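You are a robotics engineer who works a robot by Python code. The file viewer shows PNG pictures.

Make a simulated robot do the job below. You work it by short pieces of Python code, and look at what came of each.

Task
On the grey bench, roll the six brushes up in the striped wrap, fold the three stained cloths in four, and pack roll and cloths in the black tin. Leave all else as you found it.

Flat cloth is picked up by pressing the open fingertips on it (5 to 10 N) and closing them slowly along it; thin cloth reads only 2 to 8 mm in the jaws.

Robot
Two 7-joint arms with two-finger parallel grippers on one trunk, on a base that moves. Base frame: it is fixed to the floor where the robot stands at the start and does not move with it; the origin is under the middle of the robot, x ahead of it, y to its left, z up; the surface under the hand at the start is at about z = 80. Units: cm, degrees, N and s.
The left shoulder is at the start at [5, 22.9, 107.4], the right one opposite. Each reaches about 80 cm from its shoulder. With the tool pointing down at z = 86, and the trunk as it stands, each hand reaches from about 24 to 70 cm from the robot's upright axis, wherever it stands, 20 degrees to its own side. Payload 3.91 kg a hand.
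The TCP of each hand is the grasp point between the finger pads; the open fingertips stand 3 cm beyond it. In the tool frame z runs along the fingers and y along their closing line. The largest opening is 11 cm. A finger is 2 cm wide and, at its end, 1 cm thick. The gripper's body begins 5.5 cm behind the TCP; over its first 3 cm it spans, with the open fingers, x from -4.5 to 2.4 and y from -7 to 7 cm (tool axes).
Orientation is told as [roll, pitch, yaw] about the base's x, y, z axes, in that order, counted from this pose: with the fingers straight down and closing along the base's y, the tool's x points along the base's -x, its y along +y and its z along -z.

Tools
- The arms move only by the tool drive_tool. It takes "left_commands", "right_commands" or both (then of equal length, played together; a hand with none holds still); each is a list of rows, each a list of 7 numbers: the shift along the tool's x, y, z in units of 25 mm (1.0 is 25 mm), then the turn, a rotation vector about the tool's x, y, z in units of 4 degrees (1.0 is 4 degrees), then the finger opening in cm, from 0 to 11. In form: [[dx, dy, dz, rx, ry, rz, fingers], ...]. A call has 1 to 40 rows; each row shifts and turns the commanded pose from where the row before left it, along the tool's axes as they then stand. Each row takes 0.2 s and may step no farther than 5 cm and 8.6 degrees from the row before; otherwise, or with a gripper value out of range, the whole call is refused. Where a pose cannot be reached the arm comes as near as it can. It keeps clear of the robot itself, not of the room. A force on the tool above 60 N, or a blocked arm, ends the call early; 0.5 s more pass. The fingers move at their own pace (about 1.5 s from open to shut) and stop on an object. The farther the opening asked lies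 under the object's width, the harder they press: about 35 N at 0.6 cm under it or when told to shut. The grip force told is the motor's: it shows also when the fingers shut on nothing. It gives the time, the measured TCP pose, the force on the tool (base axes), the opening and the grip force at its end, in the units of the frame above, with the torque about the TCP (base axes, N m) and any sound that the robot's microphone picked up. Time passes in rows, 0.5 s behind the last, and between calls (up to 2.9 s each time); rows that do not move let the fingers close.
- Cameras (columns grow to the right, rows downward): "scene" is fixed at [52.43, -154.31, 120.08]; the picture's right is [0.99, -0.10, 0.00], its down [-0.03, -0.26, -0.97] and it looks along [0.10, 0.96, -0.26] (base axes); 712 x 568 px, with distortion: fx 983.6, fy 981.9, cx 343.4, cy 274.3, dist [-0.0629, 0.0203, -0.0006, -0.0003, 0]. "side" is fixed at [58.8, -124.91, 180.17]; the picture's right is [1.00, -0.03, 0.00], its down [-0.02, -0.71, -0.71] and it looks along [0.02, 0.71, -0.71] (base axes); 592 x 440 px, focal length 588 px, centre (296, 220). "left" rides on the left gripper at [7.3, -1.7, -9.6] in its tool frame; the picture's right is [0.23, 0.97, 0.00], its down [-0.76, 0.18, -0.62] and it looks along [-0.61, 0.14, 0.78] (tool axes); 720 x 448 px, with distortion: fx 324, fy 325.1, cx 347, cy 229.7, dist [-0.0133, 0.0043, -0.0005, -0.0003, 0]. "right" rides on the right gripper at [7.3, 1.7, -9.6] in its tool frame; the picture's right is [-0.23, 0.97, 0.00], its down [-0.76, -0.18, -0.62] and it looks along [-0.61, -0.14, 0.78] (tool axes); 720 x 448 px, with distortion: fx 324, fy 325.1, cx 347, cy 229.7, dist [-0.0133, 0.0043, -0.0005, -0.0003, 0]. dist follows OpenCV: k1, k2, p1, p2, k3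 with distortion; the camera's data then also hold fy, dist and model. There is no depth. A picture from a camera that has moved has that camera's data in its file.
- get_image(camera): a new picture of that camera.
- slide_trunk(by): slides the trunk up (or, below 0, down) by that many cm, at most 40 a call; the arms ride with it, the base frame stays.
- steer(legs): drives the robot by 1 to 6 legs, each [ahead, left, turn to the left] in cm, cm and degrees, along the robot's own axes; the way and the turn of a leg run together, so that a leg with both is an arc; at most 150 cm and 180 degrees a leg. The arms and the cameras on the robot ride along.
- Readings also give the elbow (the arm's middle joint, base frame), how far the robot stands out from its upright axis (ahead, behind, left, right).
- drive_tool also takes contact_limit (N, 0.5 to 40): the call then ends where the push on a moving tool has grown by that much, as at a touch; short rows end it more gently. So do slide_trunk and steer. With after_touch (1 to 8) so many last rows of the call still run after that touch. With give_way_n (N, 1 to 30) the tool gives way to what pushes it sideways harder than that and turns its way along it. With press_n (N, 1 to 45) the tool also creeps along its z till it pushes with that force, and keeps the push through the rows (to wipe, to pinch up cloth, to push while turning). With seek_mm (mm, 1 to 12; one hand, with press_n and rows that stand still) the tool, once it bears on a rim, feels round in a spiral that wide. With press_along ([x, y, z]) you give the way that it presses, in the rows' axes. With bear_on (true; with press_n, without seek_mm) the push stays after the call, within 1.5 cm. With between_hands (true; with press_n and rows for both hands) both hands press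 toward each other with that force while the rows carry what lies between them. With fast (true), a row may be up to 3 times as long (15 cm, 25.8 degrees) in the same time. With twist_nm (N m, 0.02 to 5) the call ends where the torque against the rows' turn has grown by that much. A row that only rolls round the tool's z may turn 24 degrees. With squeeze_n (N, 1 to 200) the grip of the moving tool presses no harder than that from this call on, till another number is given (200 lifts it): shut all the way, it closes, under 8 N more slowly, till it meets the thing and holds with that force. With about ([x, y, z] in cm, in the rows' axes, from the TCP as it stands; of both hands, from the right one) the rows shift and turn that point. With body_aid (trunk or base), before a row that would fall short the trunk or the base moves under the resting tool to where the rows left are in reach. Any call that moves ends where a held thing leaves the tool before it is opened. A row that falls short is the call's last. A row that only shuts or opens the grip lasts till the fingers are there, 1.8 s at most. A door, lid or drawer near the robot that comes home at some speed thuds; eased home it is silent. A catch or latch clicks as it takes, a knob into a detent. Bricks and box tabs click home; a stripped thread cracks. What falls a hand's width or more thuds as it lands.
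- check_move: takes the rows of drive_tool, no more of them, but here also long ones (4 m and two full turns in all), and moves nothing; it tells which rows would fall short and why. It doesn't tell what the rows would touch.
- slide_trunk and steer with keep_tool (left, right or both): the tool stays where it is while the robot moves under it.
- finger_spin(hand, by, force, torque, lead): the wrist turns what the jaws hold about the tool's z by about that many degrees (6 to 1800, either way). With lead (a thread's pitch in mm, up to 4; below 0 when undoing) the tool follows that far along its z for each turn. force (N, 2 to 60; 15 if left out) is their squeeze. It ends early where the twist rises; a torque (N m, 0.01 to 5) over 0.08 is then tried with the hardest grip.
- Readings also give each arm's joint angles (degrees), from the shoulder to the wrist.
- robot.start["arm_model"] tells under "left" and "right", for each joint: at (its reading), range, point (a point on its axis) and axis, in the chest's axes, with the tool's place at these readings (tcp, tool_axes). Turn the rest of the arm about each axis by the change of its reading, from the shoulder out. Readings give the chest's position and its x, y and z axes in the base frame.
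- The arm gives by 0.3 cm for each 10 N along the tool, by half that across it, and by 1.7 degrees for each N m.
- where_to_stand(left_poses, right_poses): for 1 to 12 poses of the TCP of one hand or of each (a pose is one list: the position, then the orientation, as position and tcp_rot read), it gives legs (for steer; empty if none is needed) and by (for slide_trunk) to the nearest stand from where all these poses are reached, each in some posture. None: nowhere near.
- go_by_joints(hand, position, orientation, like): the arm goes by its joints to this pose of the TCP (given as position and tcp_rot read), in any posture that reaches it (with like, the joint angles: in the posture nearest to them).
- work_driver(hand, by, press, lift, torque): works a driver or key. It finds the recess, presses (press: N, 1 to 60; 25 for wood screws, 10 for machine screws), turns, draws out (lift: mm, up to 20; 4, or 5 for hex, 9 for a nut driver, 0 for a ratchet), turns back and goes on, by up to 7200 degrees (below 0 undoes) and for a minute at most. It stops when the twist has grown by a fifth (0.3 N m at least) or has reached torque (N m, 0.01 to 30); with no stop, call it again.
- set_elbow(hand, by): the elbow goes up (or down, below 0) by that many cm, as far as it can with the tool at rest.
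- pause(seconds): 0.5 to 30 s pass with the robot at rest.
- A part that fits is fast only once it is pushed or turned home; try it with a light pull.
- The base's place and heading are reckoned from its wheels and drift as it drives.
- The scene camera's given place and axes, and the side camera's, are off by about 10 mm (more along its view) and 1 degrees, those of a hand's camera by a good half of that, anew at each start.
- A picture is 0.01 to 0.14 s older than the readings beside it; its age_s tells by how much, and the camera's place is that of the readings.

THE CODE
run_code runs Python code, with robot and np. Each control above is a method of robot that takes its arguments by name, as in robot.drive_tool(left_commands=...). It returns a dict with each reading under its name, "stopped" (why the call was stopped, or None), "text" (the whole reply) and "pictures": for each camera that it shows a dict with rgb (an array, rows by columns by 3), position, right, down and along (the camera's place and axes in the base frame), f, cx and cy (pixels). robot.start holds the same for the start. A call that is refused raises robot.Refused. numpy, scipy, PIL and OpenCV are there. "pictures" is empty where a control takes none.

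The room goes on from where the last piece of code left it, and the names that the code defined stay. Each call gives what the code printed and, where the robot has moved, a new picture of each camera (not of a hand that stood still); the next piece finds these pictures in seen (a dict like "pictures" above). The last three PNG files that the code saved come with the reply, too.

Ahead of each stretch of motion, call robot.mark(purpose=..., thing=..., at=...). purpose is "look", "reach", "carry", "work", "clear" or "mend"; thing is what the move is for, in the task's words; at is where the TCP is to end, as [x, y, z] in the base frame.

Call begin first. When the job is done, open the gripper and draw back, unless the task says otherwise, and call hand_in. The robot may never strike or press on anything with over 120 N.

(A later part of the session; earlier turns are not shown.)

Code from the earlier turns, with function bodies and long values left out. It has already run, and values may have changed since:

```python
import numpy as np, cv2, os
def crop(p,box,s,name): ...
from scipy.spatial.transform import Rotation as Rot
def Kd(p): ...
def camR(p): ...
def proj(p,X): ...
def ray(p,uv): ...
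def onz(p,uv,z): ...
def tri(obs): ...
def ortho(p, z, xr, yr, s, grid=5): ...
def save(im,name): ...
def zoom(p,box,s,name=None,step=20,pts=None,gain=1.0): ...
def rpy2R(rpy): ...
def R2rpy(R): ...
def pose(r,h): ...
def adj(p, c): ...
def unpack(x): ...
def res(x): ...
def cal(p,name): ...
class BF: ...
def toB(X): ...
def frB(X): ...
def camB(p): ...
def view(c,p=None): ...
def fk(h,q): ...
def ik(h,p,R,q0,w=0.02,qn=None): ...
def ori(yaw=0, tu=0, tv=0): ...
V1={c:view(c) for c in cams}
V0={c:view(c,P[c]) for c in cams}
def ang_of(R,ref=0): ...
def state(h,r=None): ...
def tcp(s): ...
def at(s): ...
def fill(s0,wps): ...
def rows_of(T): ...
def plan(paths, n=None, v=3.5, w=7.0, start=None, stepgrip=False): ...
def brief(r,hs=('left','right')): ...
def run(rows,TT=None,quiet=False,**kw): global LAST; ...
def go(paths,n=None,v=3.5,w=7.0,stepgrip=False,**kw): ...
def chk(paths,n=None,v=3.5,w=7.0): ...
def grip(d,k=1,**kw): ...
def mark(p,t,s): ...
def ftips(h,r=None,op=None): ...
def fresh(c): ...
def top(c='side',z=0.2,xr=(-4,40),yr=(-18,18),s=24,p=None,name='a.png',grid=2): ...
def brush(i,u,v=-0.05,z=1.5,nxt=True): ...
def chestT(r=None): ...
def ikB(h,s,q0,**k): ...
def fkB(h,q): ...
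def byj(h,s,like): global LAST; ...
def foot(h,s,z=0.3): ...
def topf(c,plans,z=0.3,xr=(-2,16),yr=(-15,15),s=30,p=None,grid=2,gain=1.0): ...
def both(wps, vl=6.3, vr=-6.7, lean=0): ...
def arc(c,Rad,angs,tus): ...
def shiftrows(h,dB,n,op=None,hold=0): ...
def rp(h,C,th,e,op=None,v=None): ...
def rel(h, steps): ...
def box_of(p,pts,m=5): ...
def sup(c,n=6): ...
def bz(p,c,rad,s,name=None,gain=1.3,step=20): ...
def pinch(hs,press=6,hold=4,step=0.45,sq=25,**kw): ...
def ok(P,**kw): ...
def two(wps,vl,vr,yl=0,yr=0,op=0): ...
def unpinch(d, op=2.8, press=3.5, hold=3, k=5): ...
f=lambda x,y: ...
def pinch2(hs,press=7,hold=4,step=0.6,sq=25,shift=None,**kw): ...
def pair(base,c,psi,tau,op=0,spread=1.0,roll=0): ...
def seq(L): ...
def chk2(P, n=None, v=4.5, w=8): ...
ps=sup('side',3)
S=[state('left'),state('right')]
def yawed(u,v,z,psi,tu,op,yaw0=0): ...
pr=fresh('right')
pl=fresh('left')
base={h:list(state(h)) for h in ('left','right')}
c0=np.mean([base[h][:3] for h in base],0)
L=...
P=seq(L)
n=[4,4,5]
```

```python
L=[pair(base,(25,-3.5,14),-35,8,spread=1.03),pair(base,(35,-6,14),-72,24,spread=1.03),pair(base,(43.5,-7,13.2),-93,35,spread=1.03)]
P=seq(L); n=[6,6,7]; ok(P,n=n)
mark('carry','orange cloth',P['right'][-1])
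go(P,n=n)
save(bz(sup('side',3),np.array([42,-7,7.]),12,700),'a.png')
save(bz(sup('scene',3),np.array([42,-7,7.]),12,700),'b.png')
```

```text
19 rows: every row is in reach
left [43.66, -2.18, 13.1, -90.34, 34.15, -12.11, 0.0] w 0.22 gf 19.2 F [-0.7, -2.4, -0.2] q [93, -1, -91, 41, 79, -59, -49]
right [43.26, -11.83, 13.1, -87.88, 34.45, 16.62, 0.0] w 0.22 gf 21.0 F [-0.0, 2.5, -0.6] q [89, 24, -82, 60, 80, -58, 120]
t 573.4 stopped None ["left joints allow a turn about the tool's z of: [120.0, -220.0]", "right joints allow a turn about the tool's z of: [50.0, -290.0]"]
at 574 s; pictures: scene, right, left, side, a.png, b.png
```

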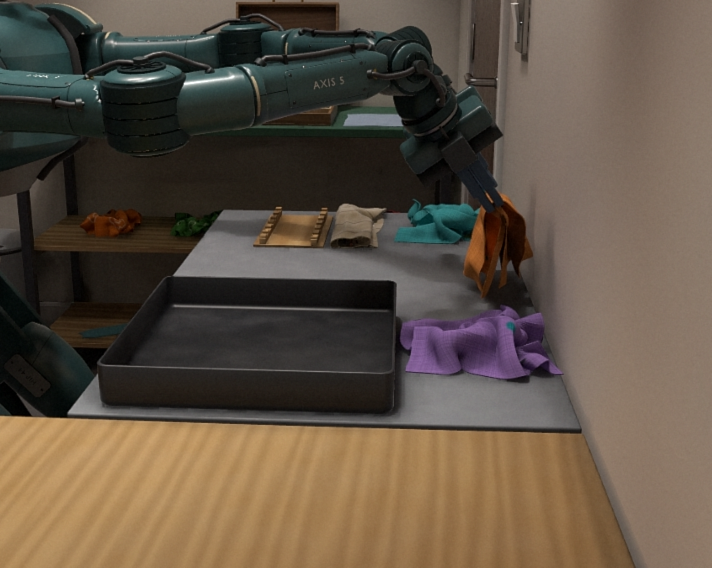

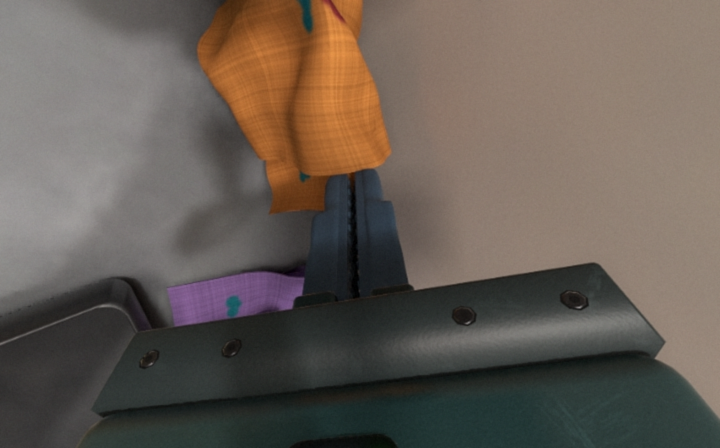

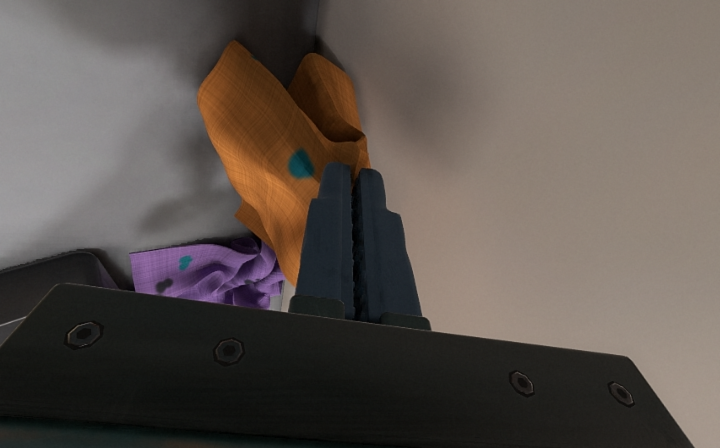

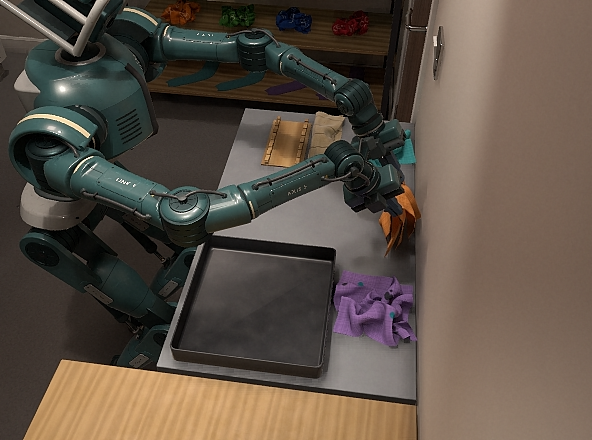

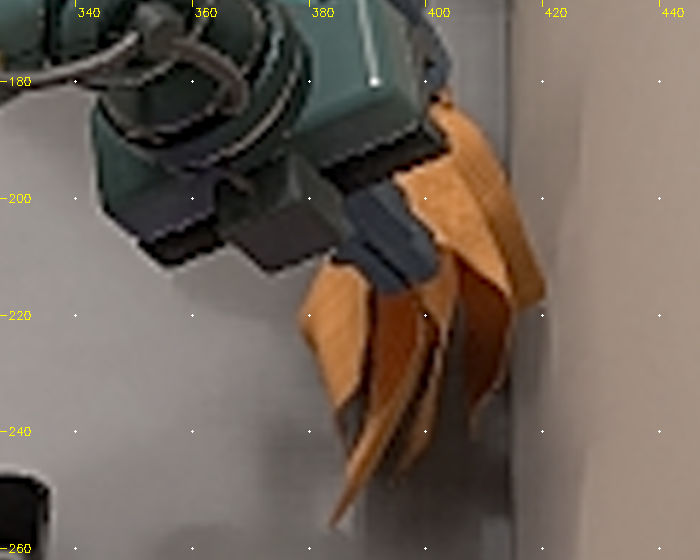

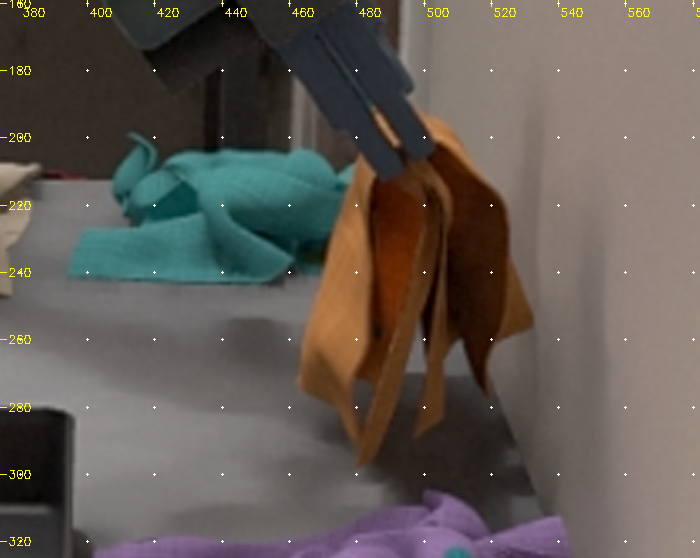

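```python
def hand_pts(s,h):
    p,R=tcp(s); o=s[6]/2; pts=[]
    for x in np.linspace(-4.5,2.4,6):
        for y in np.linspace(-7,7,15):
            for z in(-5.5,-7,-8.5): pts.append([x,y,z])
    for sy in(-1,1):
        for z in np.linspace(-5.5,3,10):
            for x in((-1,0,1) if z>0 else (-1.3,0,1.3)):
                for t in((0,1) if z>0.5 else (0,1.7)): pts.append([x,sy*(o+t),z])
    cy=-1.7 if h=='left' else 1.7
    for dx in(-2,2):
        for dy in(-2,2):
            for dz in(-3,1.5): pts.append([7.3+dx,cy+dy,-9.6+dz])
    return p+np.array(pts)@R.T
OBS={'tinL':((0.8,31.2),(-15.6,-15.0),(0,4.4)),'tinR':((0.8,31.2),(-46,-45.3),(0,4.4)),'tinN':((0.6,1.4),(-46,-15),(0,4.4)),'tinF':((30.6,31.4),(-46,-15),(0,4.4)),'rack':((8.8,19.7),(13.7,34),(0,2.5)),'wall':((48.6,60),(-80,80),(0,80))}
def clear(P,n=None):
    rows,TT=plan(P,n); out={}
    for h in TT:
        for k,b in OBS.items():
            lo=np.array([x[0] for x in b]);hi=np.array([x[1] for x in b])
            d=min(np.linalg.norm(np.maximum(np.maximum(lo-q,q-hi),0),axis=1).min() for q in (hand_pts(s,h) for s in TT[h]))
            if d<3: out[h[0]+':'+k]=round(d,1)
        out[h[0]+':bench']=round(min(hand_pts(s,h)[:,2].min() for s in TT[h]),2)
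    print(out); return out
W=[((43.6,-5.2,11.3),35),((39.2,-4.6,10.3),34),((35.7,-4.3,7.4),31),((32.9,-4.2,3.7),28),((32.1,-4.2,1.75),27)]
P=seq([pair(base,c,-93,t,spread=1.0) for c,t in W]); n=[4,5,4,4,3]; ok(P,n=n); c=clear(P,n)
assert min(v for k,v in c.items() if 'bench' not in k)>0.8
mark('carry','orange cloth',P['right'][-1])
go(P,n=n)
save(bz(sup('side',3),np.array([38,-4,2.]),12,700),'a.png')
save(bz(sup('scene',3),np.array([38,-4,2.]),12,700),'b.png')
```

```text
20 rows: every row is in reach
{'l:bench': np.float64(1.19), 'r:tinL': np.float64(0.5), 'r:bench': np.float64(0.98)}
Traceback (most recent call last):
  File "code173", line 27, in <module>
    assert min(v for k,v in c.items() if 'bench' not in k)>0.8
           ^^^^^^^^^^^^^^^^^^^^^^^^^^^^^^^^^^^^^^^^^^^^^^^^^^^
AssertionError
at 574 s; pictures: scene, side
```

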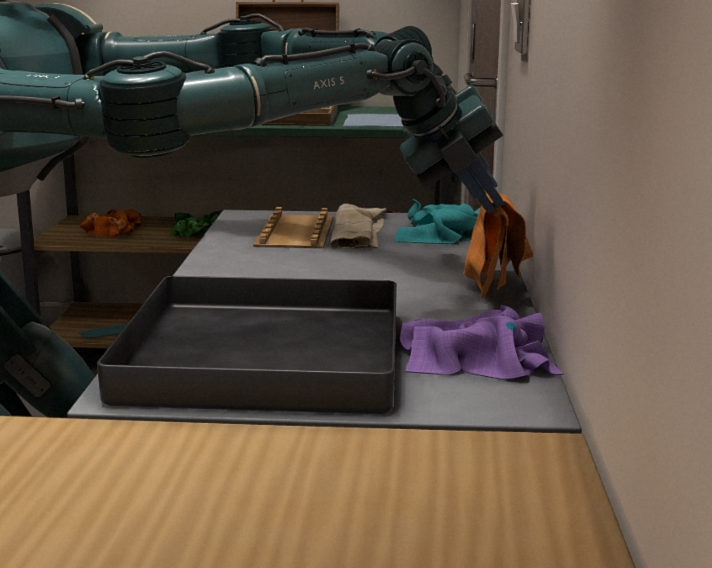

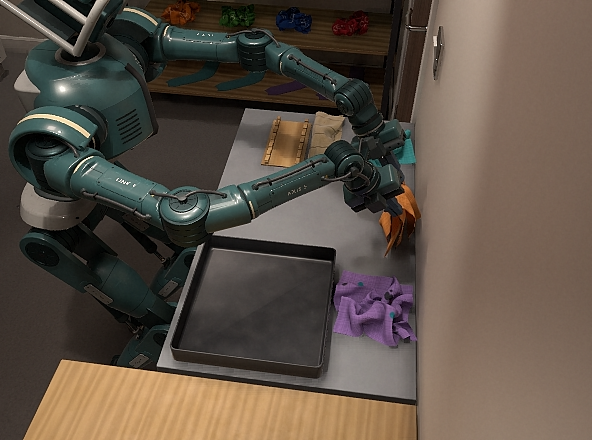

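```python
W=[((43.6,-5.0,11.3),35),((39.2,-4.3,10.3),33),((35.7,-4.0,7.4),28),((32.9,-3.9,3.7),22),((32.1,-3.9,1.7),19)]
P=seq([pair(base,c,-93,t,spread=1.0) for c,t in W]); n=[4,5,4,4,3]; ok(P,n=n); c=clear(P,n)
assert min(v for k,v in c.items() if 'bench' not in k)>1.2
mark('carry','orange cloth',P['right'][-1])
go(P,n=n)
save(bz(sup('side',3),np.array([38,-4,2.]),12,700),'a.png')
save(bz(sup('scene',3),np.array([38,-4,2.]),12,700),'b.png')
```

```text
20 rows: every row is in reach
{'l:bench': np.float64(1.26), 'r:tinL': np.float64(1.5), 'r:bench': np.float64(1.03)}
left [32.21, 0.87, 1.82, -90.32, 18.07, -11.9, 0.0] w 0.22 gf 18.9 F [-0.5, -1.2, 0.7] q [88, 15, -96, 70, 82, -63, -34]
right [31.92, -8.6, 1.62, -87.5, 18.64, 17.07, 0.0] w 0.22 gf 20.8 F [0.1, 1.3, -0.4] q [82, 30, -88, 80, 80, -62, 135]
t 578.8 stopped None ["left joints allow a turn about the tool's z of: [130.0, -210.0]", "right joints allow a turn about the tool's z of: [40.0, -300.0]"]
at 579 s; pictures: scene, right, left, side, a.png, b.png
```

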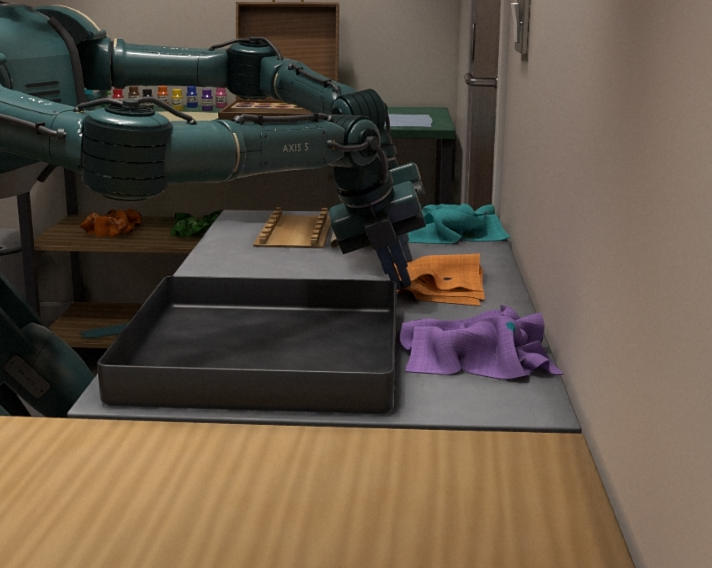

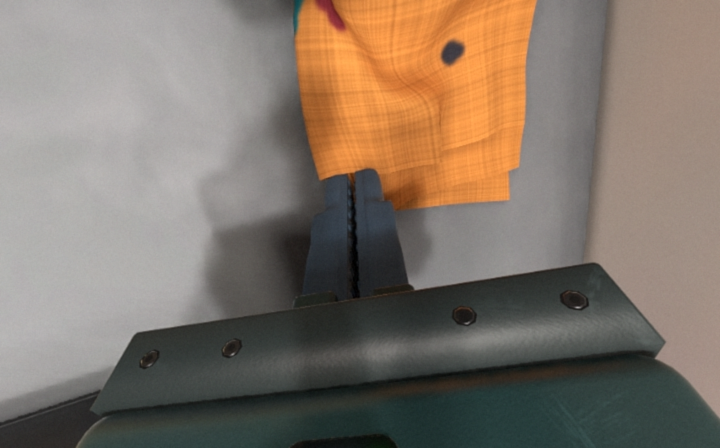

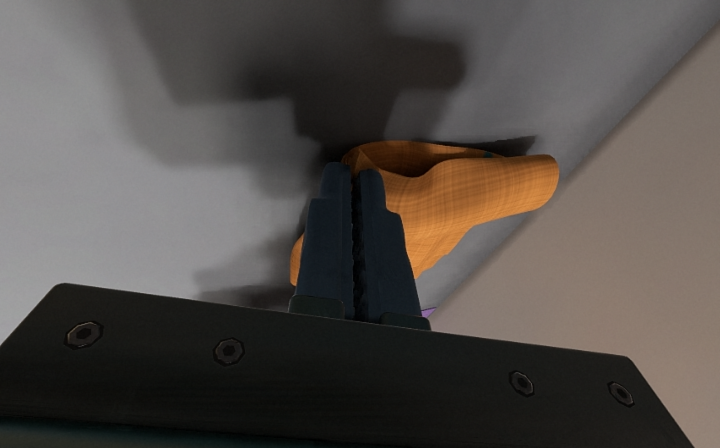

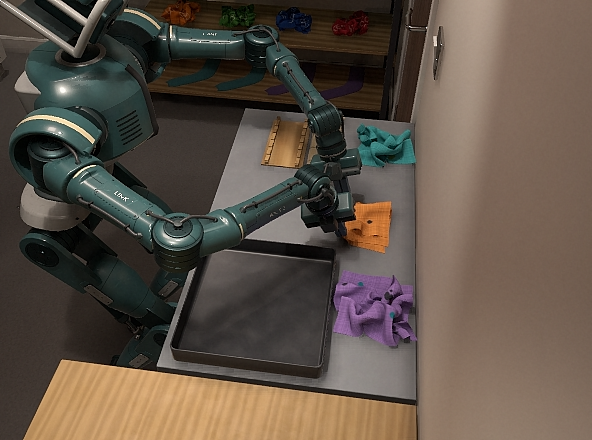

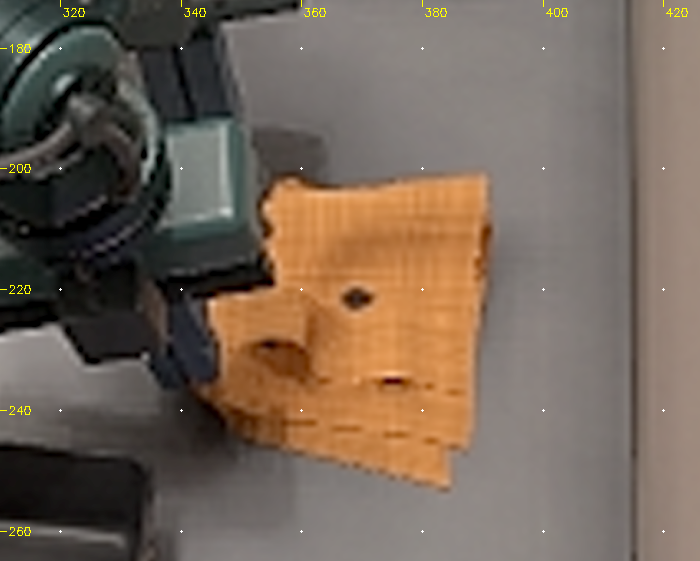

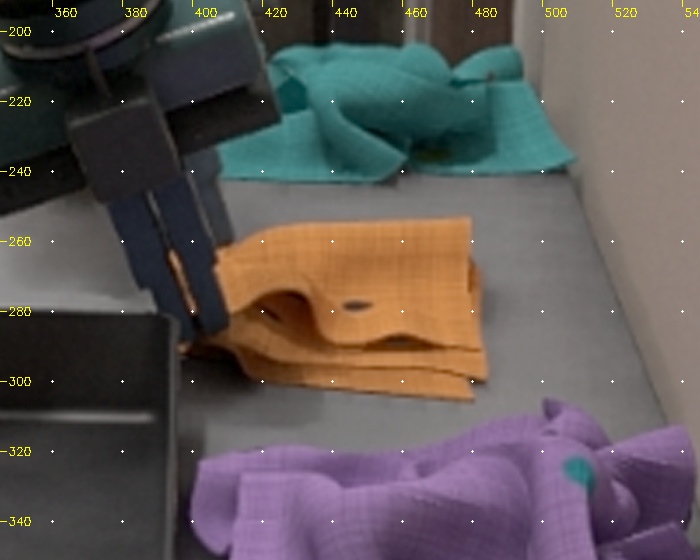

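```python
L=[pair(base,(31.0,-3.9,2.1),-93,19,op=2.5,spread=1.0),pair(base,(30.0,-3.9,3.4),-93,18,op=3.8,spread=1.05),pair(base,(28.5,-3,8),-93,15,op=3.8,spread=1.25)]
P=seq(L); n=[4,3,4]; ok(P,n=n); c=clear(P,n)
mark('clear','orange cloth',P['right'][-1])
go(P,n=n)
ps=sup('side',4); pr=sup('right',2); pl=sup('left',2)
save(np.hstack([top(p=q,z=0.6,xr=(27,49),yr=(-16,8),s=21,name=None) for q in (ps,pl,pr)]),'a.png')
save(bz(sup('scene',3),np.array([38,-4,2.]),10,700),'b.png')
```

```text
11 rows: every row is in reach
{'l:bench': np.float64(1.23), 'r:tinL': np.float64(1.4), 'r:bench': np.float64(0.96)}
left [28.68, 2.94, 8.07, -90.16, 14.53, -12.55, 3.8] w 3.81 gf 0.1 F [-0.6, -0.5, 0.0] q [94, 22, -94, 81, 88, -70, -31]
right [28.26, -8.94, 8.01, -87.95, 14.42, 16.78, 3.8] w 3.78 gf 0.1 F [0.1, 0.5, -0.5] q [88, 34, -85, 88, 87, -71, 140]
t 581.6 stopped None ["left joints allow a turn about the tool's z of: [140.0, -200.0]", "right joints allow a turn about the tool's z of: [30.0, -310.0]"]
at 582 s; pictures: scene, right, left, side, a.png, b.png
```

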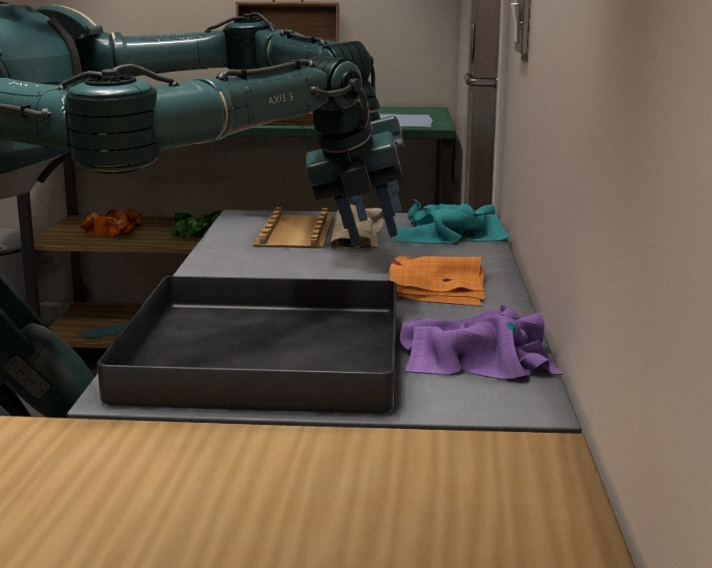

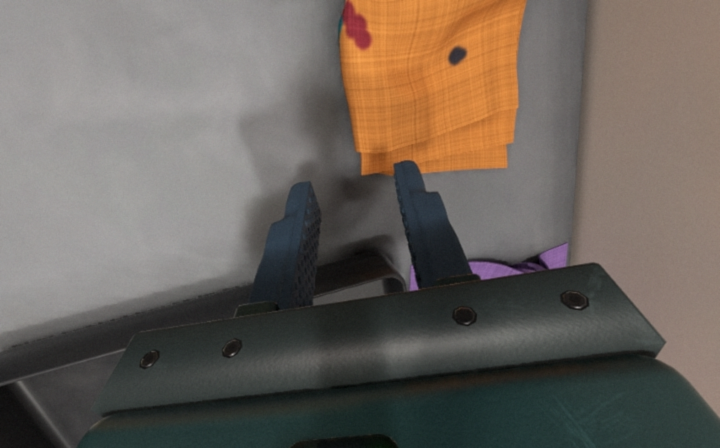

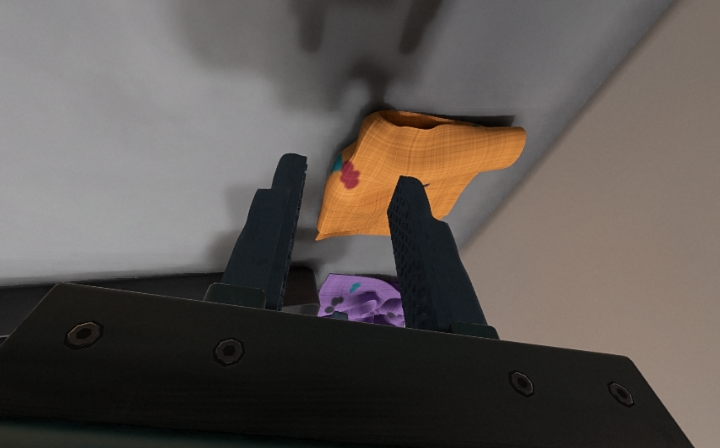

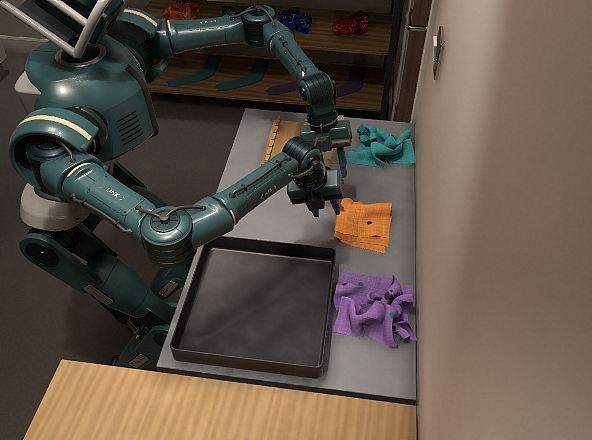

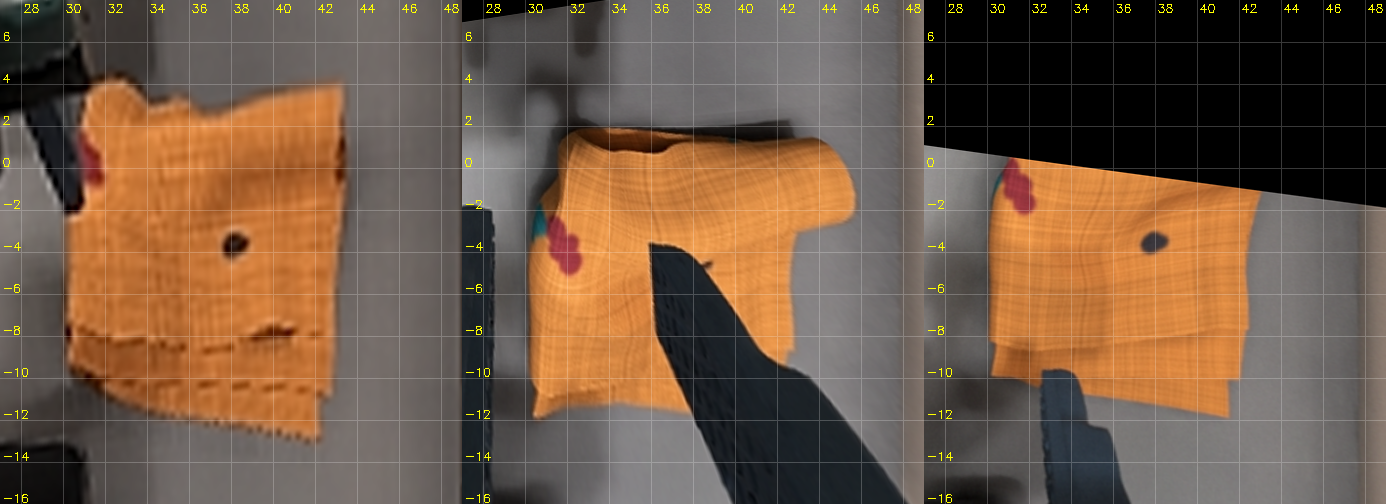

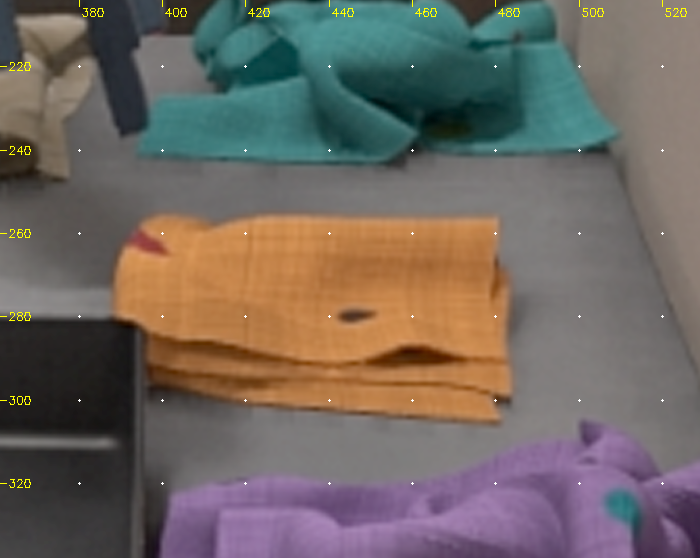

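```python
ps=sup('side',10); pc=sup('scene',10)
save(zoom(ps,(335,110,425,180),11,None,step=10,gain=1.4),'a.png')
save(zoom(pc,(385,185,520,255),8,None,step=10,gain=1.4),'b.png')
print([ (k,list(v.keys())) for k,v in dict(V0=V0,V1=V1).items()])
```

```text
[('V0', ['scene', 'side', 'left', 'right']), ('V1', ['scene', 'side', 'left', 'right'])]
at 582 s; pictures: a.png, b.png
```

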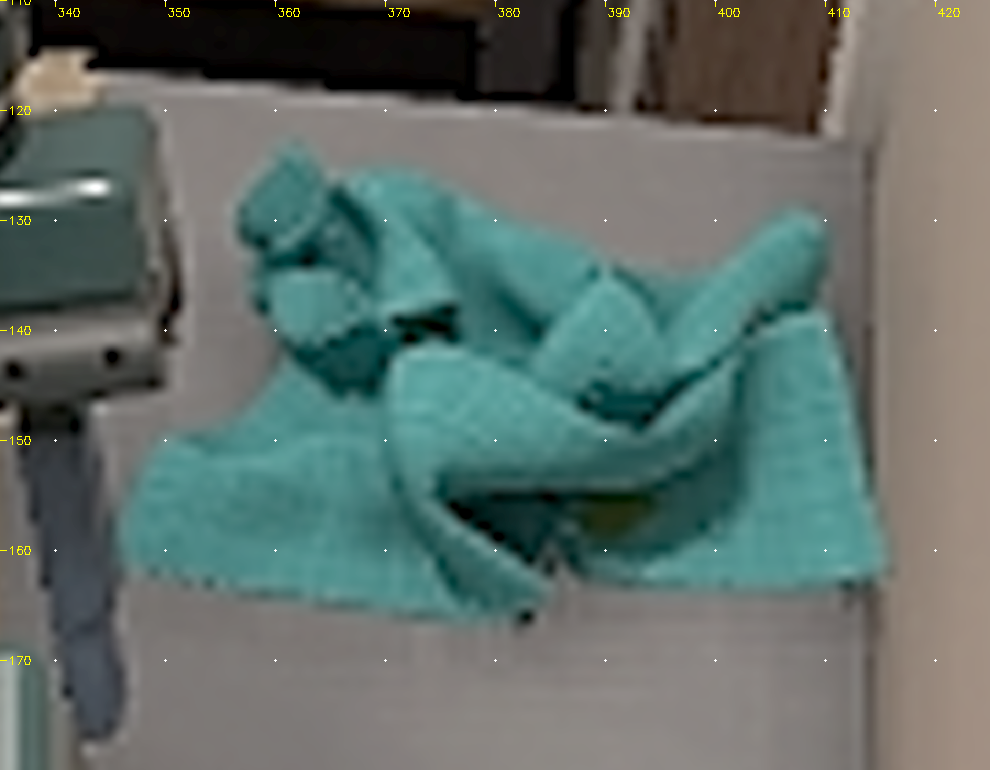

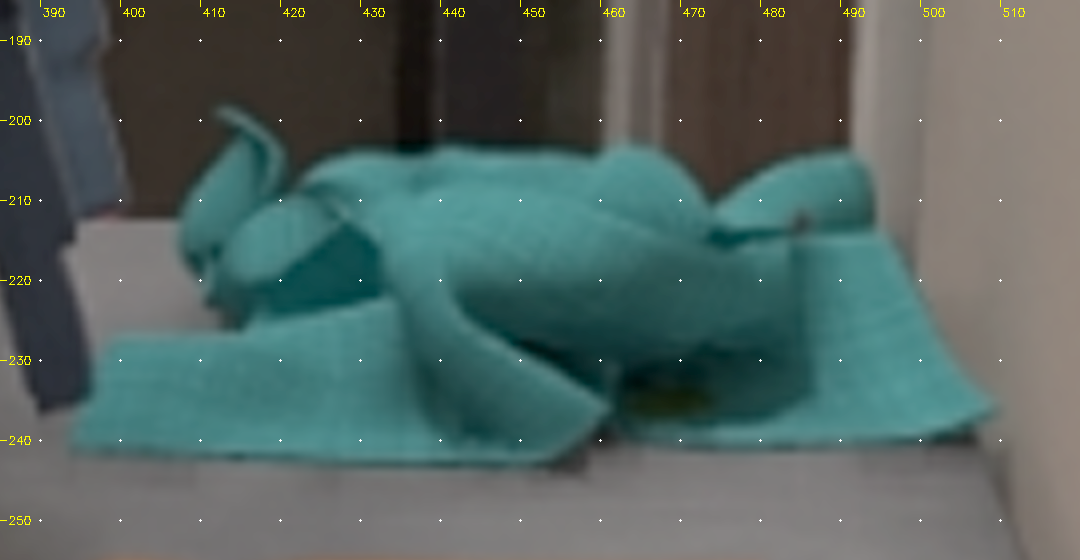

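```python
sR=yawed(30.5,19.5,7.5,22,33,3.6); print(np.round(sR,1))
P={'left':[[29,17,11,-80,8,-5,3.6],[31,28,11.5,-62,3,0,3.6],[32,32,11,-55,0,0,3.6]],
   'right':[[28,-1,9.5,-50,20,14,3.6],[28.5,11,9,-5,28,12,3.6],sR]}
n=[6,6,6]; ok(P,n=n); clear(P,n)
mark('reach','teal cloth',sR)
go(P,n=n)
pr=sup('right',3); pl=sup('left',3)
save(zoom(pl,(180,0,680,330),2.4,None,step=20,gain=1.5),'a.png')
save(zoom(pr,(120,20,620,300),2.4,None,step=20,gain=1.5),'b.png')
```

```text
[30.5 19.5  7.5 18.7 31.1 11.8  3.6]
19 rows: every row is in reach
{'l:bench': np.float64(7.13), 'r:bench': np.float64(6.96)}
left [32.01, 32.02, 11.06, -54.95, -0.34, 0.13, 3.6] w 3.51 gf 0.1 F [-1.0, -0.5, -0.1] q [98, 35, -95, 53, 96, -94, -37]
right [30.57, 19.51, 7.49, 18.69, 31.0, 11.62, 3.6] w 3.78 gf 0.1 F [0.4, 0.4, -0.5] q [92, -18, -98, 49, 71, -63, 52]
t 585.9 stopped None ["left joints allow a turn about the tool's z of: [130.0, -210.0]", "right joints allow a turn about the tool's z of: [120.0, -220.0]"]
at 586 s; pictures: scene, right, left, side, a.png, b.png
```

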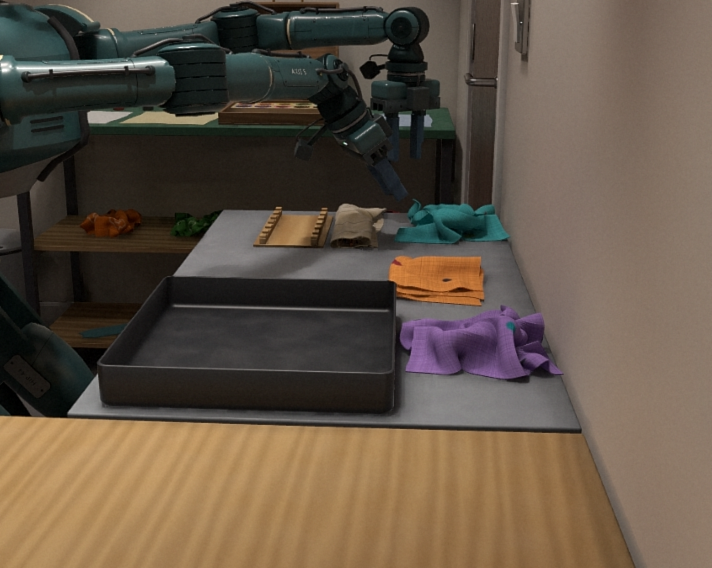

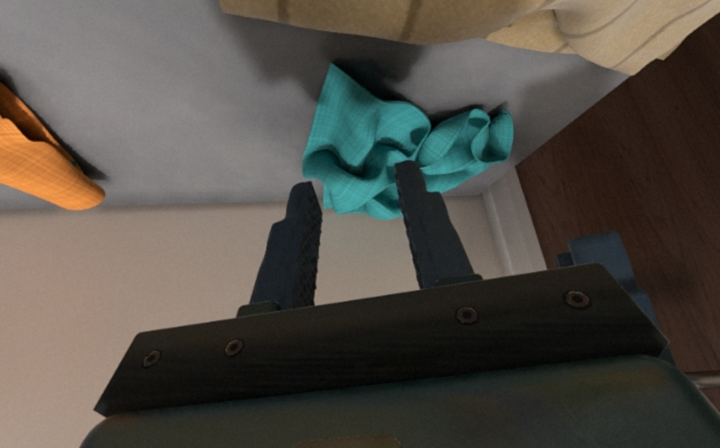

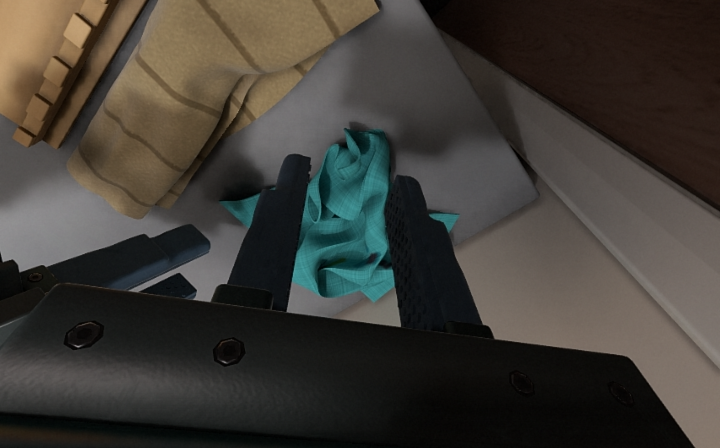

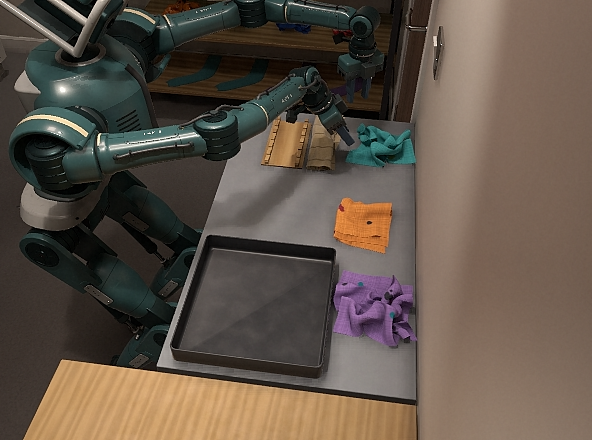

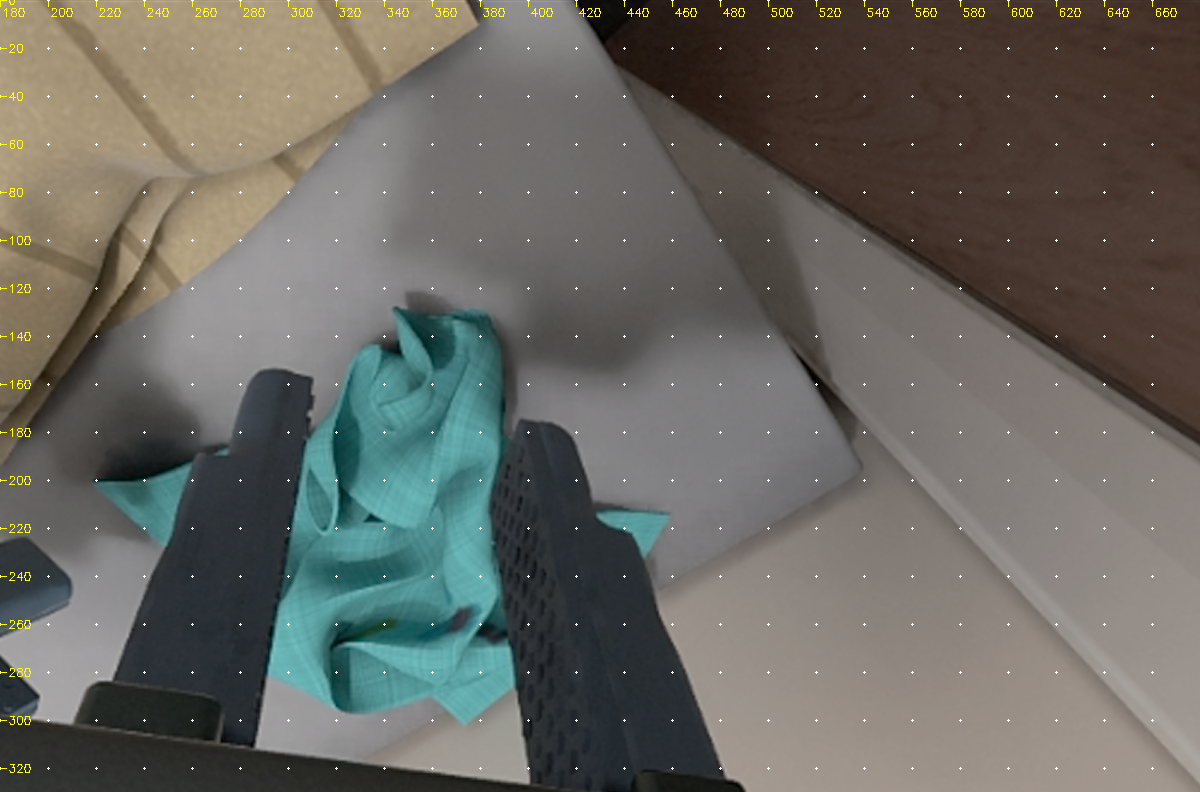

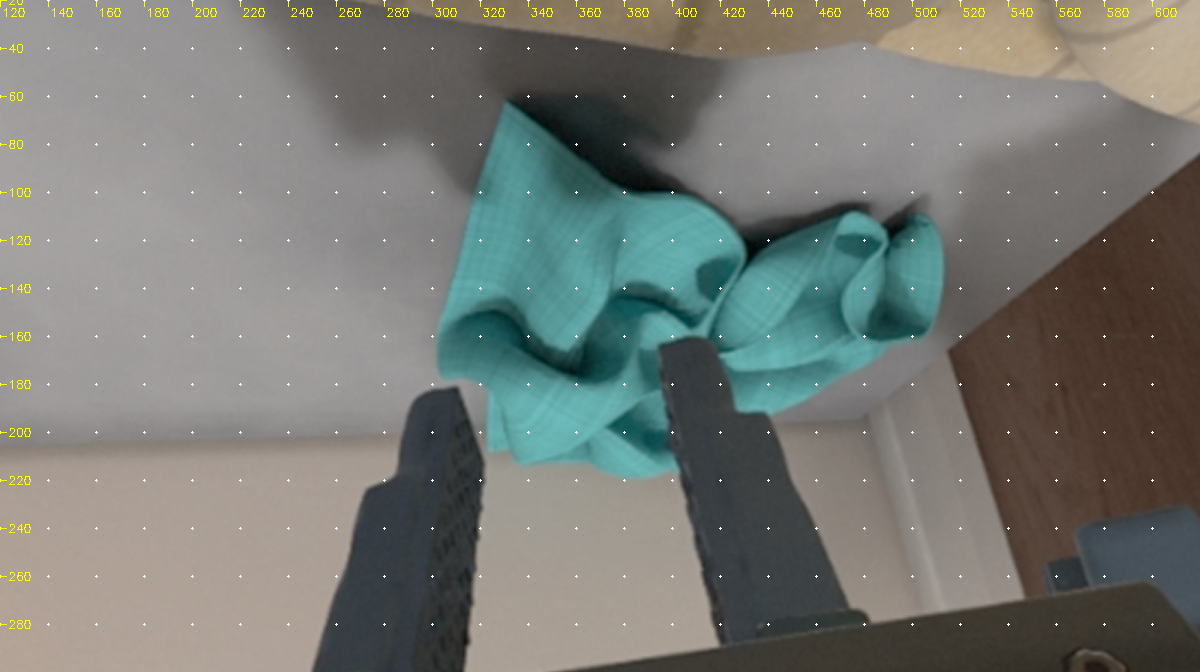

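```python
pr=sup('right',8); pl=sup('left',8)
X,e=tri([(pl,(344.5,127.5)),(pc,(412.3,198.5)),(ps,(361.5,123.3))]); print(X.round(1),e, proj(pr,X))
save(zoom(pl,(290,110,410,240),8,None,step=10,gain=1.7,pts=[X]),'a.png')
save(zoom(pr,(400,85,530,200),8,None,step=10,gain=1.7,pts=[X]),'b.png')
print(onz(pr,[(331,62),(316,115),(303,170),(380,99),(405,101)],0.2).round(1))
print(tri([(pl,(220,200)),(pr,(331,62))]))
print(tri([(pl,(459,214)),(ps,(409,130))]))
```

```text
[33.3 31.5  3.7] [array([11.4, 14.2]), array([-1.9,  2.6]), array([-2.7, -0.9])] [[513.71129098 151.92055534]]
[[30.1 19.1  0.2]
 [34.4 18.7  0.2]
 [41.3 18.2  0.2]
 [32.7 22.5  0.2]
 [32.8 24.3  0.2]]
(array([30.48044517, 18.94015522,  0.20991085]), [array([-0.5, -3.7]), array([-3. ,  5.3])])
(array([46.52892829, 33.17944908,  0.59948138]), [array([10.3,  7.4]), array([-3.3,  2.3])])
at 586 s; pictures: a.png, b.png
```

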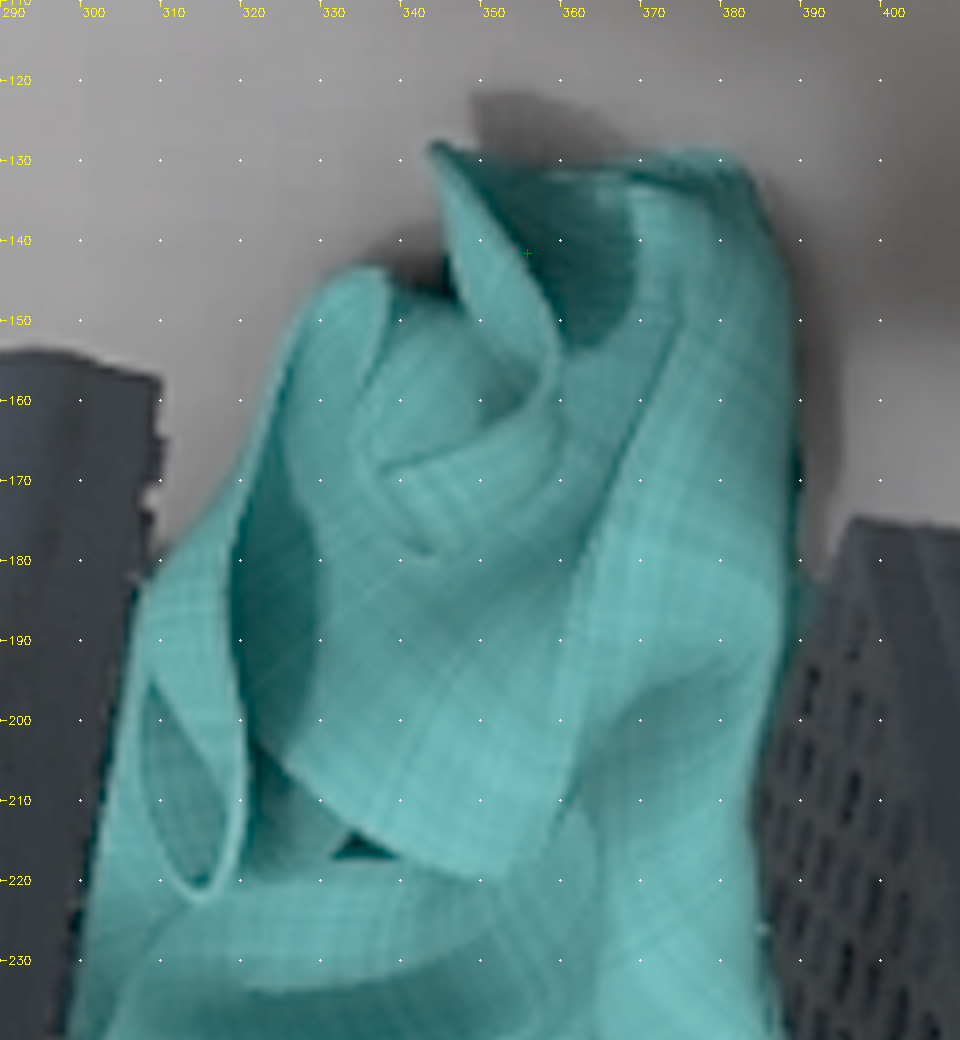

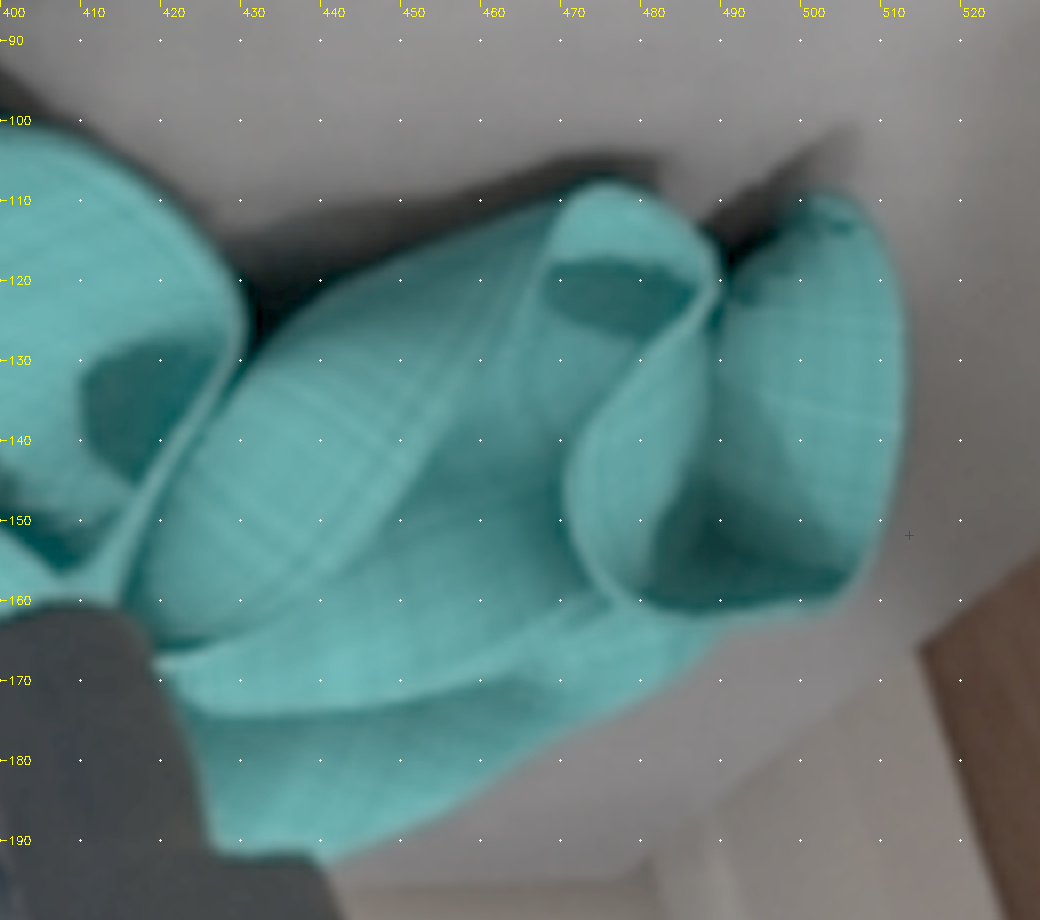

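```python
def epi(pa,uv,pb,zs=(0.2,1,2,3,4,5)):
    for z in zs:
        X=onz(pa,[uv],z); print(z,X[0].round(1),proj(pb,X)[0].round(0),proj(pc,X)[0].round(0),proj(ps,X)[0].round(0))
for nm,a,b in [('A',(344.5,127.5),(506,158)),('bend',(359,156),(479,161)),('low',(337,169),(471,143)),('lobe',(336,143),(488,118)),('lobe2',(321,210),(420,167)),('foot',(380,129),(503,109))]:
    X,e=tri([(pl,a),(pr,b)]); print(nm,X.round(1),e)
epi(pl,(344.5,127.5),pr,(3,3.5,4,4.5,5))
X,e=tri([(pc,(412.3,198.5)),(ps,(361.5,123.3))]); print(X.round(1),e)
S=[yawed(32.8,21.9,0.3,22,33,3.6)]
save(np.hstack([topf('right',S,0.2,(27,42),(14,38),30,p=pr,gain=1.4),top(p=pl,z=3.5,xr=(27,42),yr=(14,38),s=30,name=None)]),'a.png')
```

```text
A [32.7 31.1  3.9] [array([ 1.1, 12.6]), array([ 9.7, -8.4])]
bend [34.8 30.5  3. ] [array([0.5, 7.2]), array([ 5.1, -5.2])]
low [34.1 29.   2.6] [array([-0.3, -2.4]), array([-1.8,  2. ])]
lobe [33.  29.9  1.4] [array([-0.5, -3. ]), array([-2.4,  2.5])]
lobe2 [35.7 25.9  3.3] [array([0. , 0.5]), array([ 0.3, -0.5])]
foot [34.7 32.6 -0.5] [array([-1.1, -7.2]), array([-5.4,  5.7])]
3 [32.3 31.4  3. ] [518. 134.] [405. 205.] [355. 125.]
3.5 [32.2 31.5  3.5] [524. 139.] [404. 202.] [355. 123.]
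4 [32.  31.6  4. ] [530. 145.] [403. 199.] [355. 121.]
4.5 [31.9 31.8  4.5] [536. 150.] [402. 196.] [354. 119.]
5 [31.7 31.9  5. ] [542. 156.] [402. 193.] [354. 117.]
[33.8 30.1  4.5] [array([1.3, 0. ]), array([-0.8, -0.1])]
at 586 s; pictures: a.png
```

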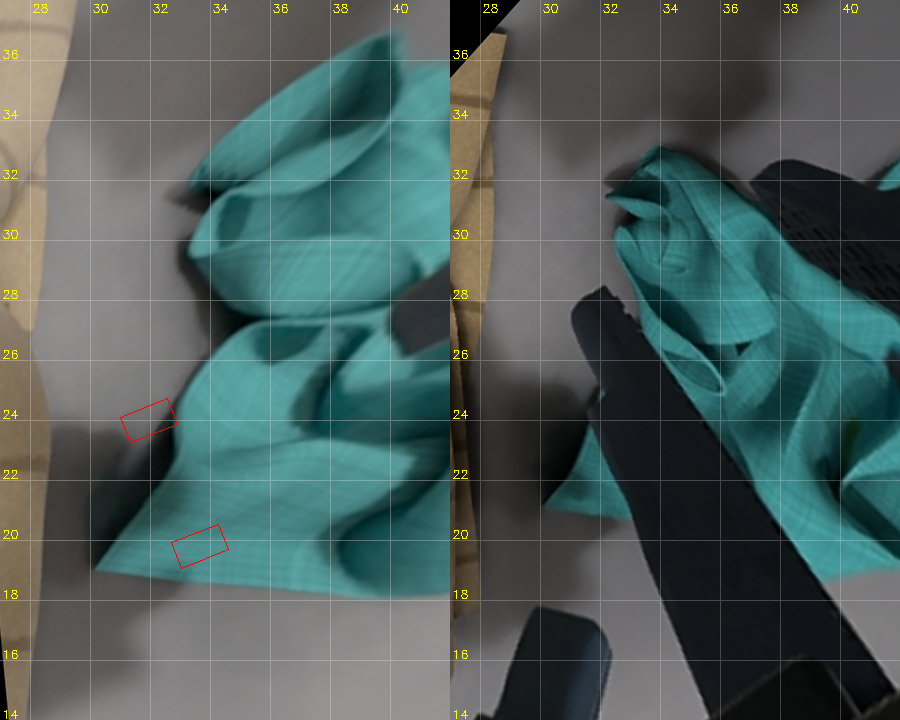

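```python
pts=[]
for nm,a,b in [('A',(337,169),(506,158)),('le1',(352,164),(511,145)),('le2',(359,156),(513,133)),('bot',(344.5,127.5),(503,110)),('ne1',(344,179),(480,161)),('ne2',(334,165),(471,143)),('ne3',(338,146),(488,120))]:
    X,e=tri([(pl,a),(pr,b)]); print(nm,X.round(1),e); pts.append(X)
save(zoom(pc,(398,190,440,232),22,None,step=10,gain=1.5,pts=pts),'a.png')
save(zoom(ps,(350,116,380,146),30,None,step=10,gain=1.5,pts=pts),'b.png')
```

```text
A [33.  30.   4.8] [array([-1.1, -7.5]), array([-5.4,  5.8])]
le1 [33.5 30.8  3.8] [array([ -2. , -12.2]), array([-8.7,  9.6])]
le2 [33.6 31.2  2.8] [array([ -2.5, -13.5]), array([-9.8, 10.9])]
bot [32.7 31.   1. ] [array([-0.5, -3.1]), array([-2.5,  2.5])]
ne1 [34.4 29.4  3.9] [array([-0.4, -3.9]), array([-2.6,  3. ])]
ne2 [33.9 29.   2.6] [array([-0. , -0.3]), array([-0.2,  0.2])]
ne3 [33.2 29.9  1.5] [array([-0.6, -4. ]), array([-3.1,  3.3])]
at 586 s; pictures: a.png, b.png
```

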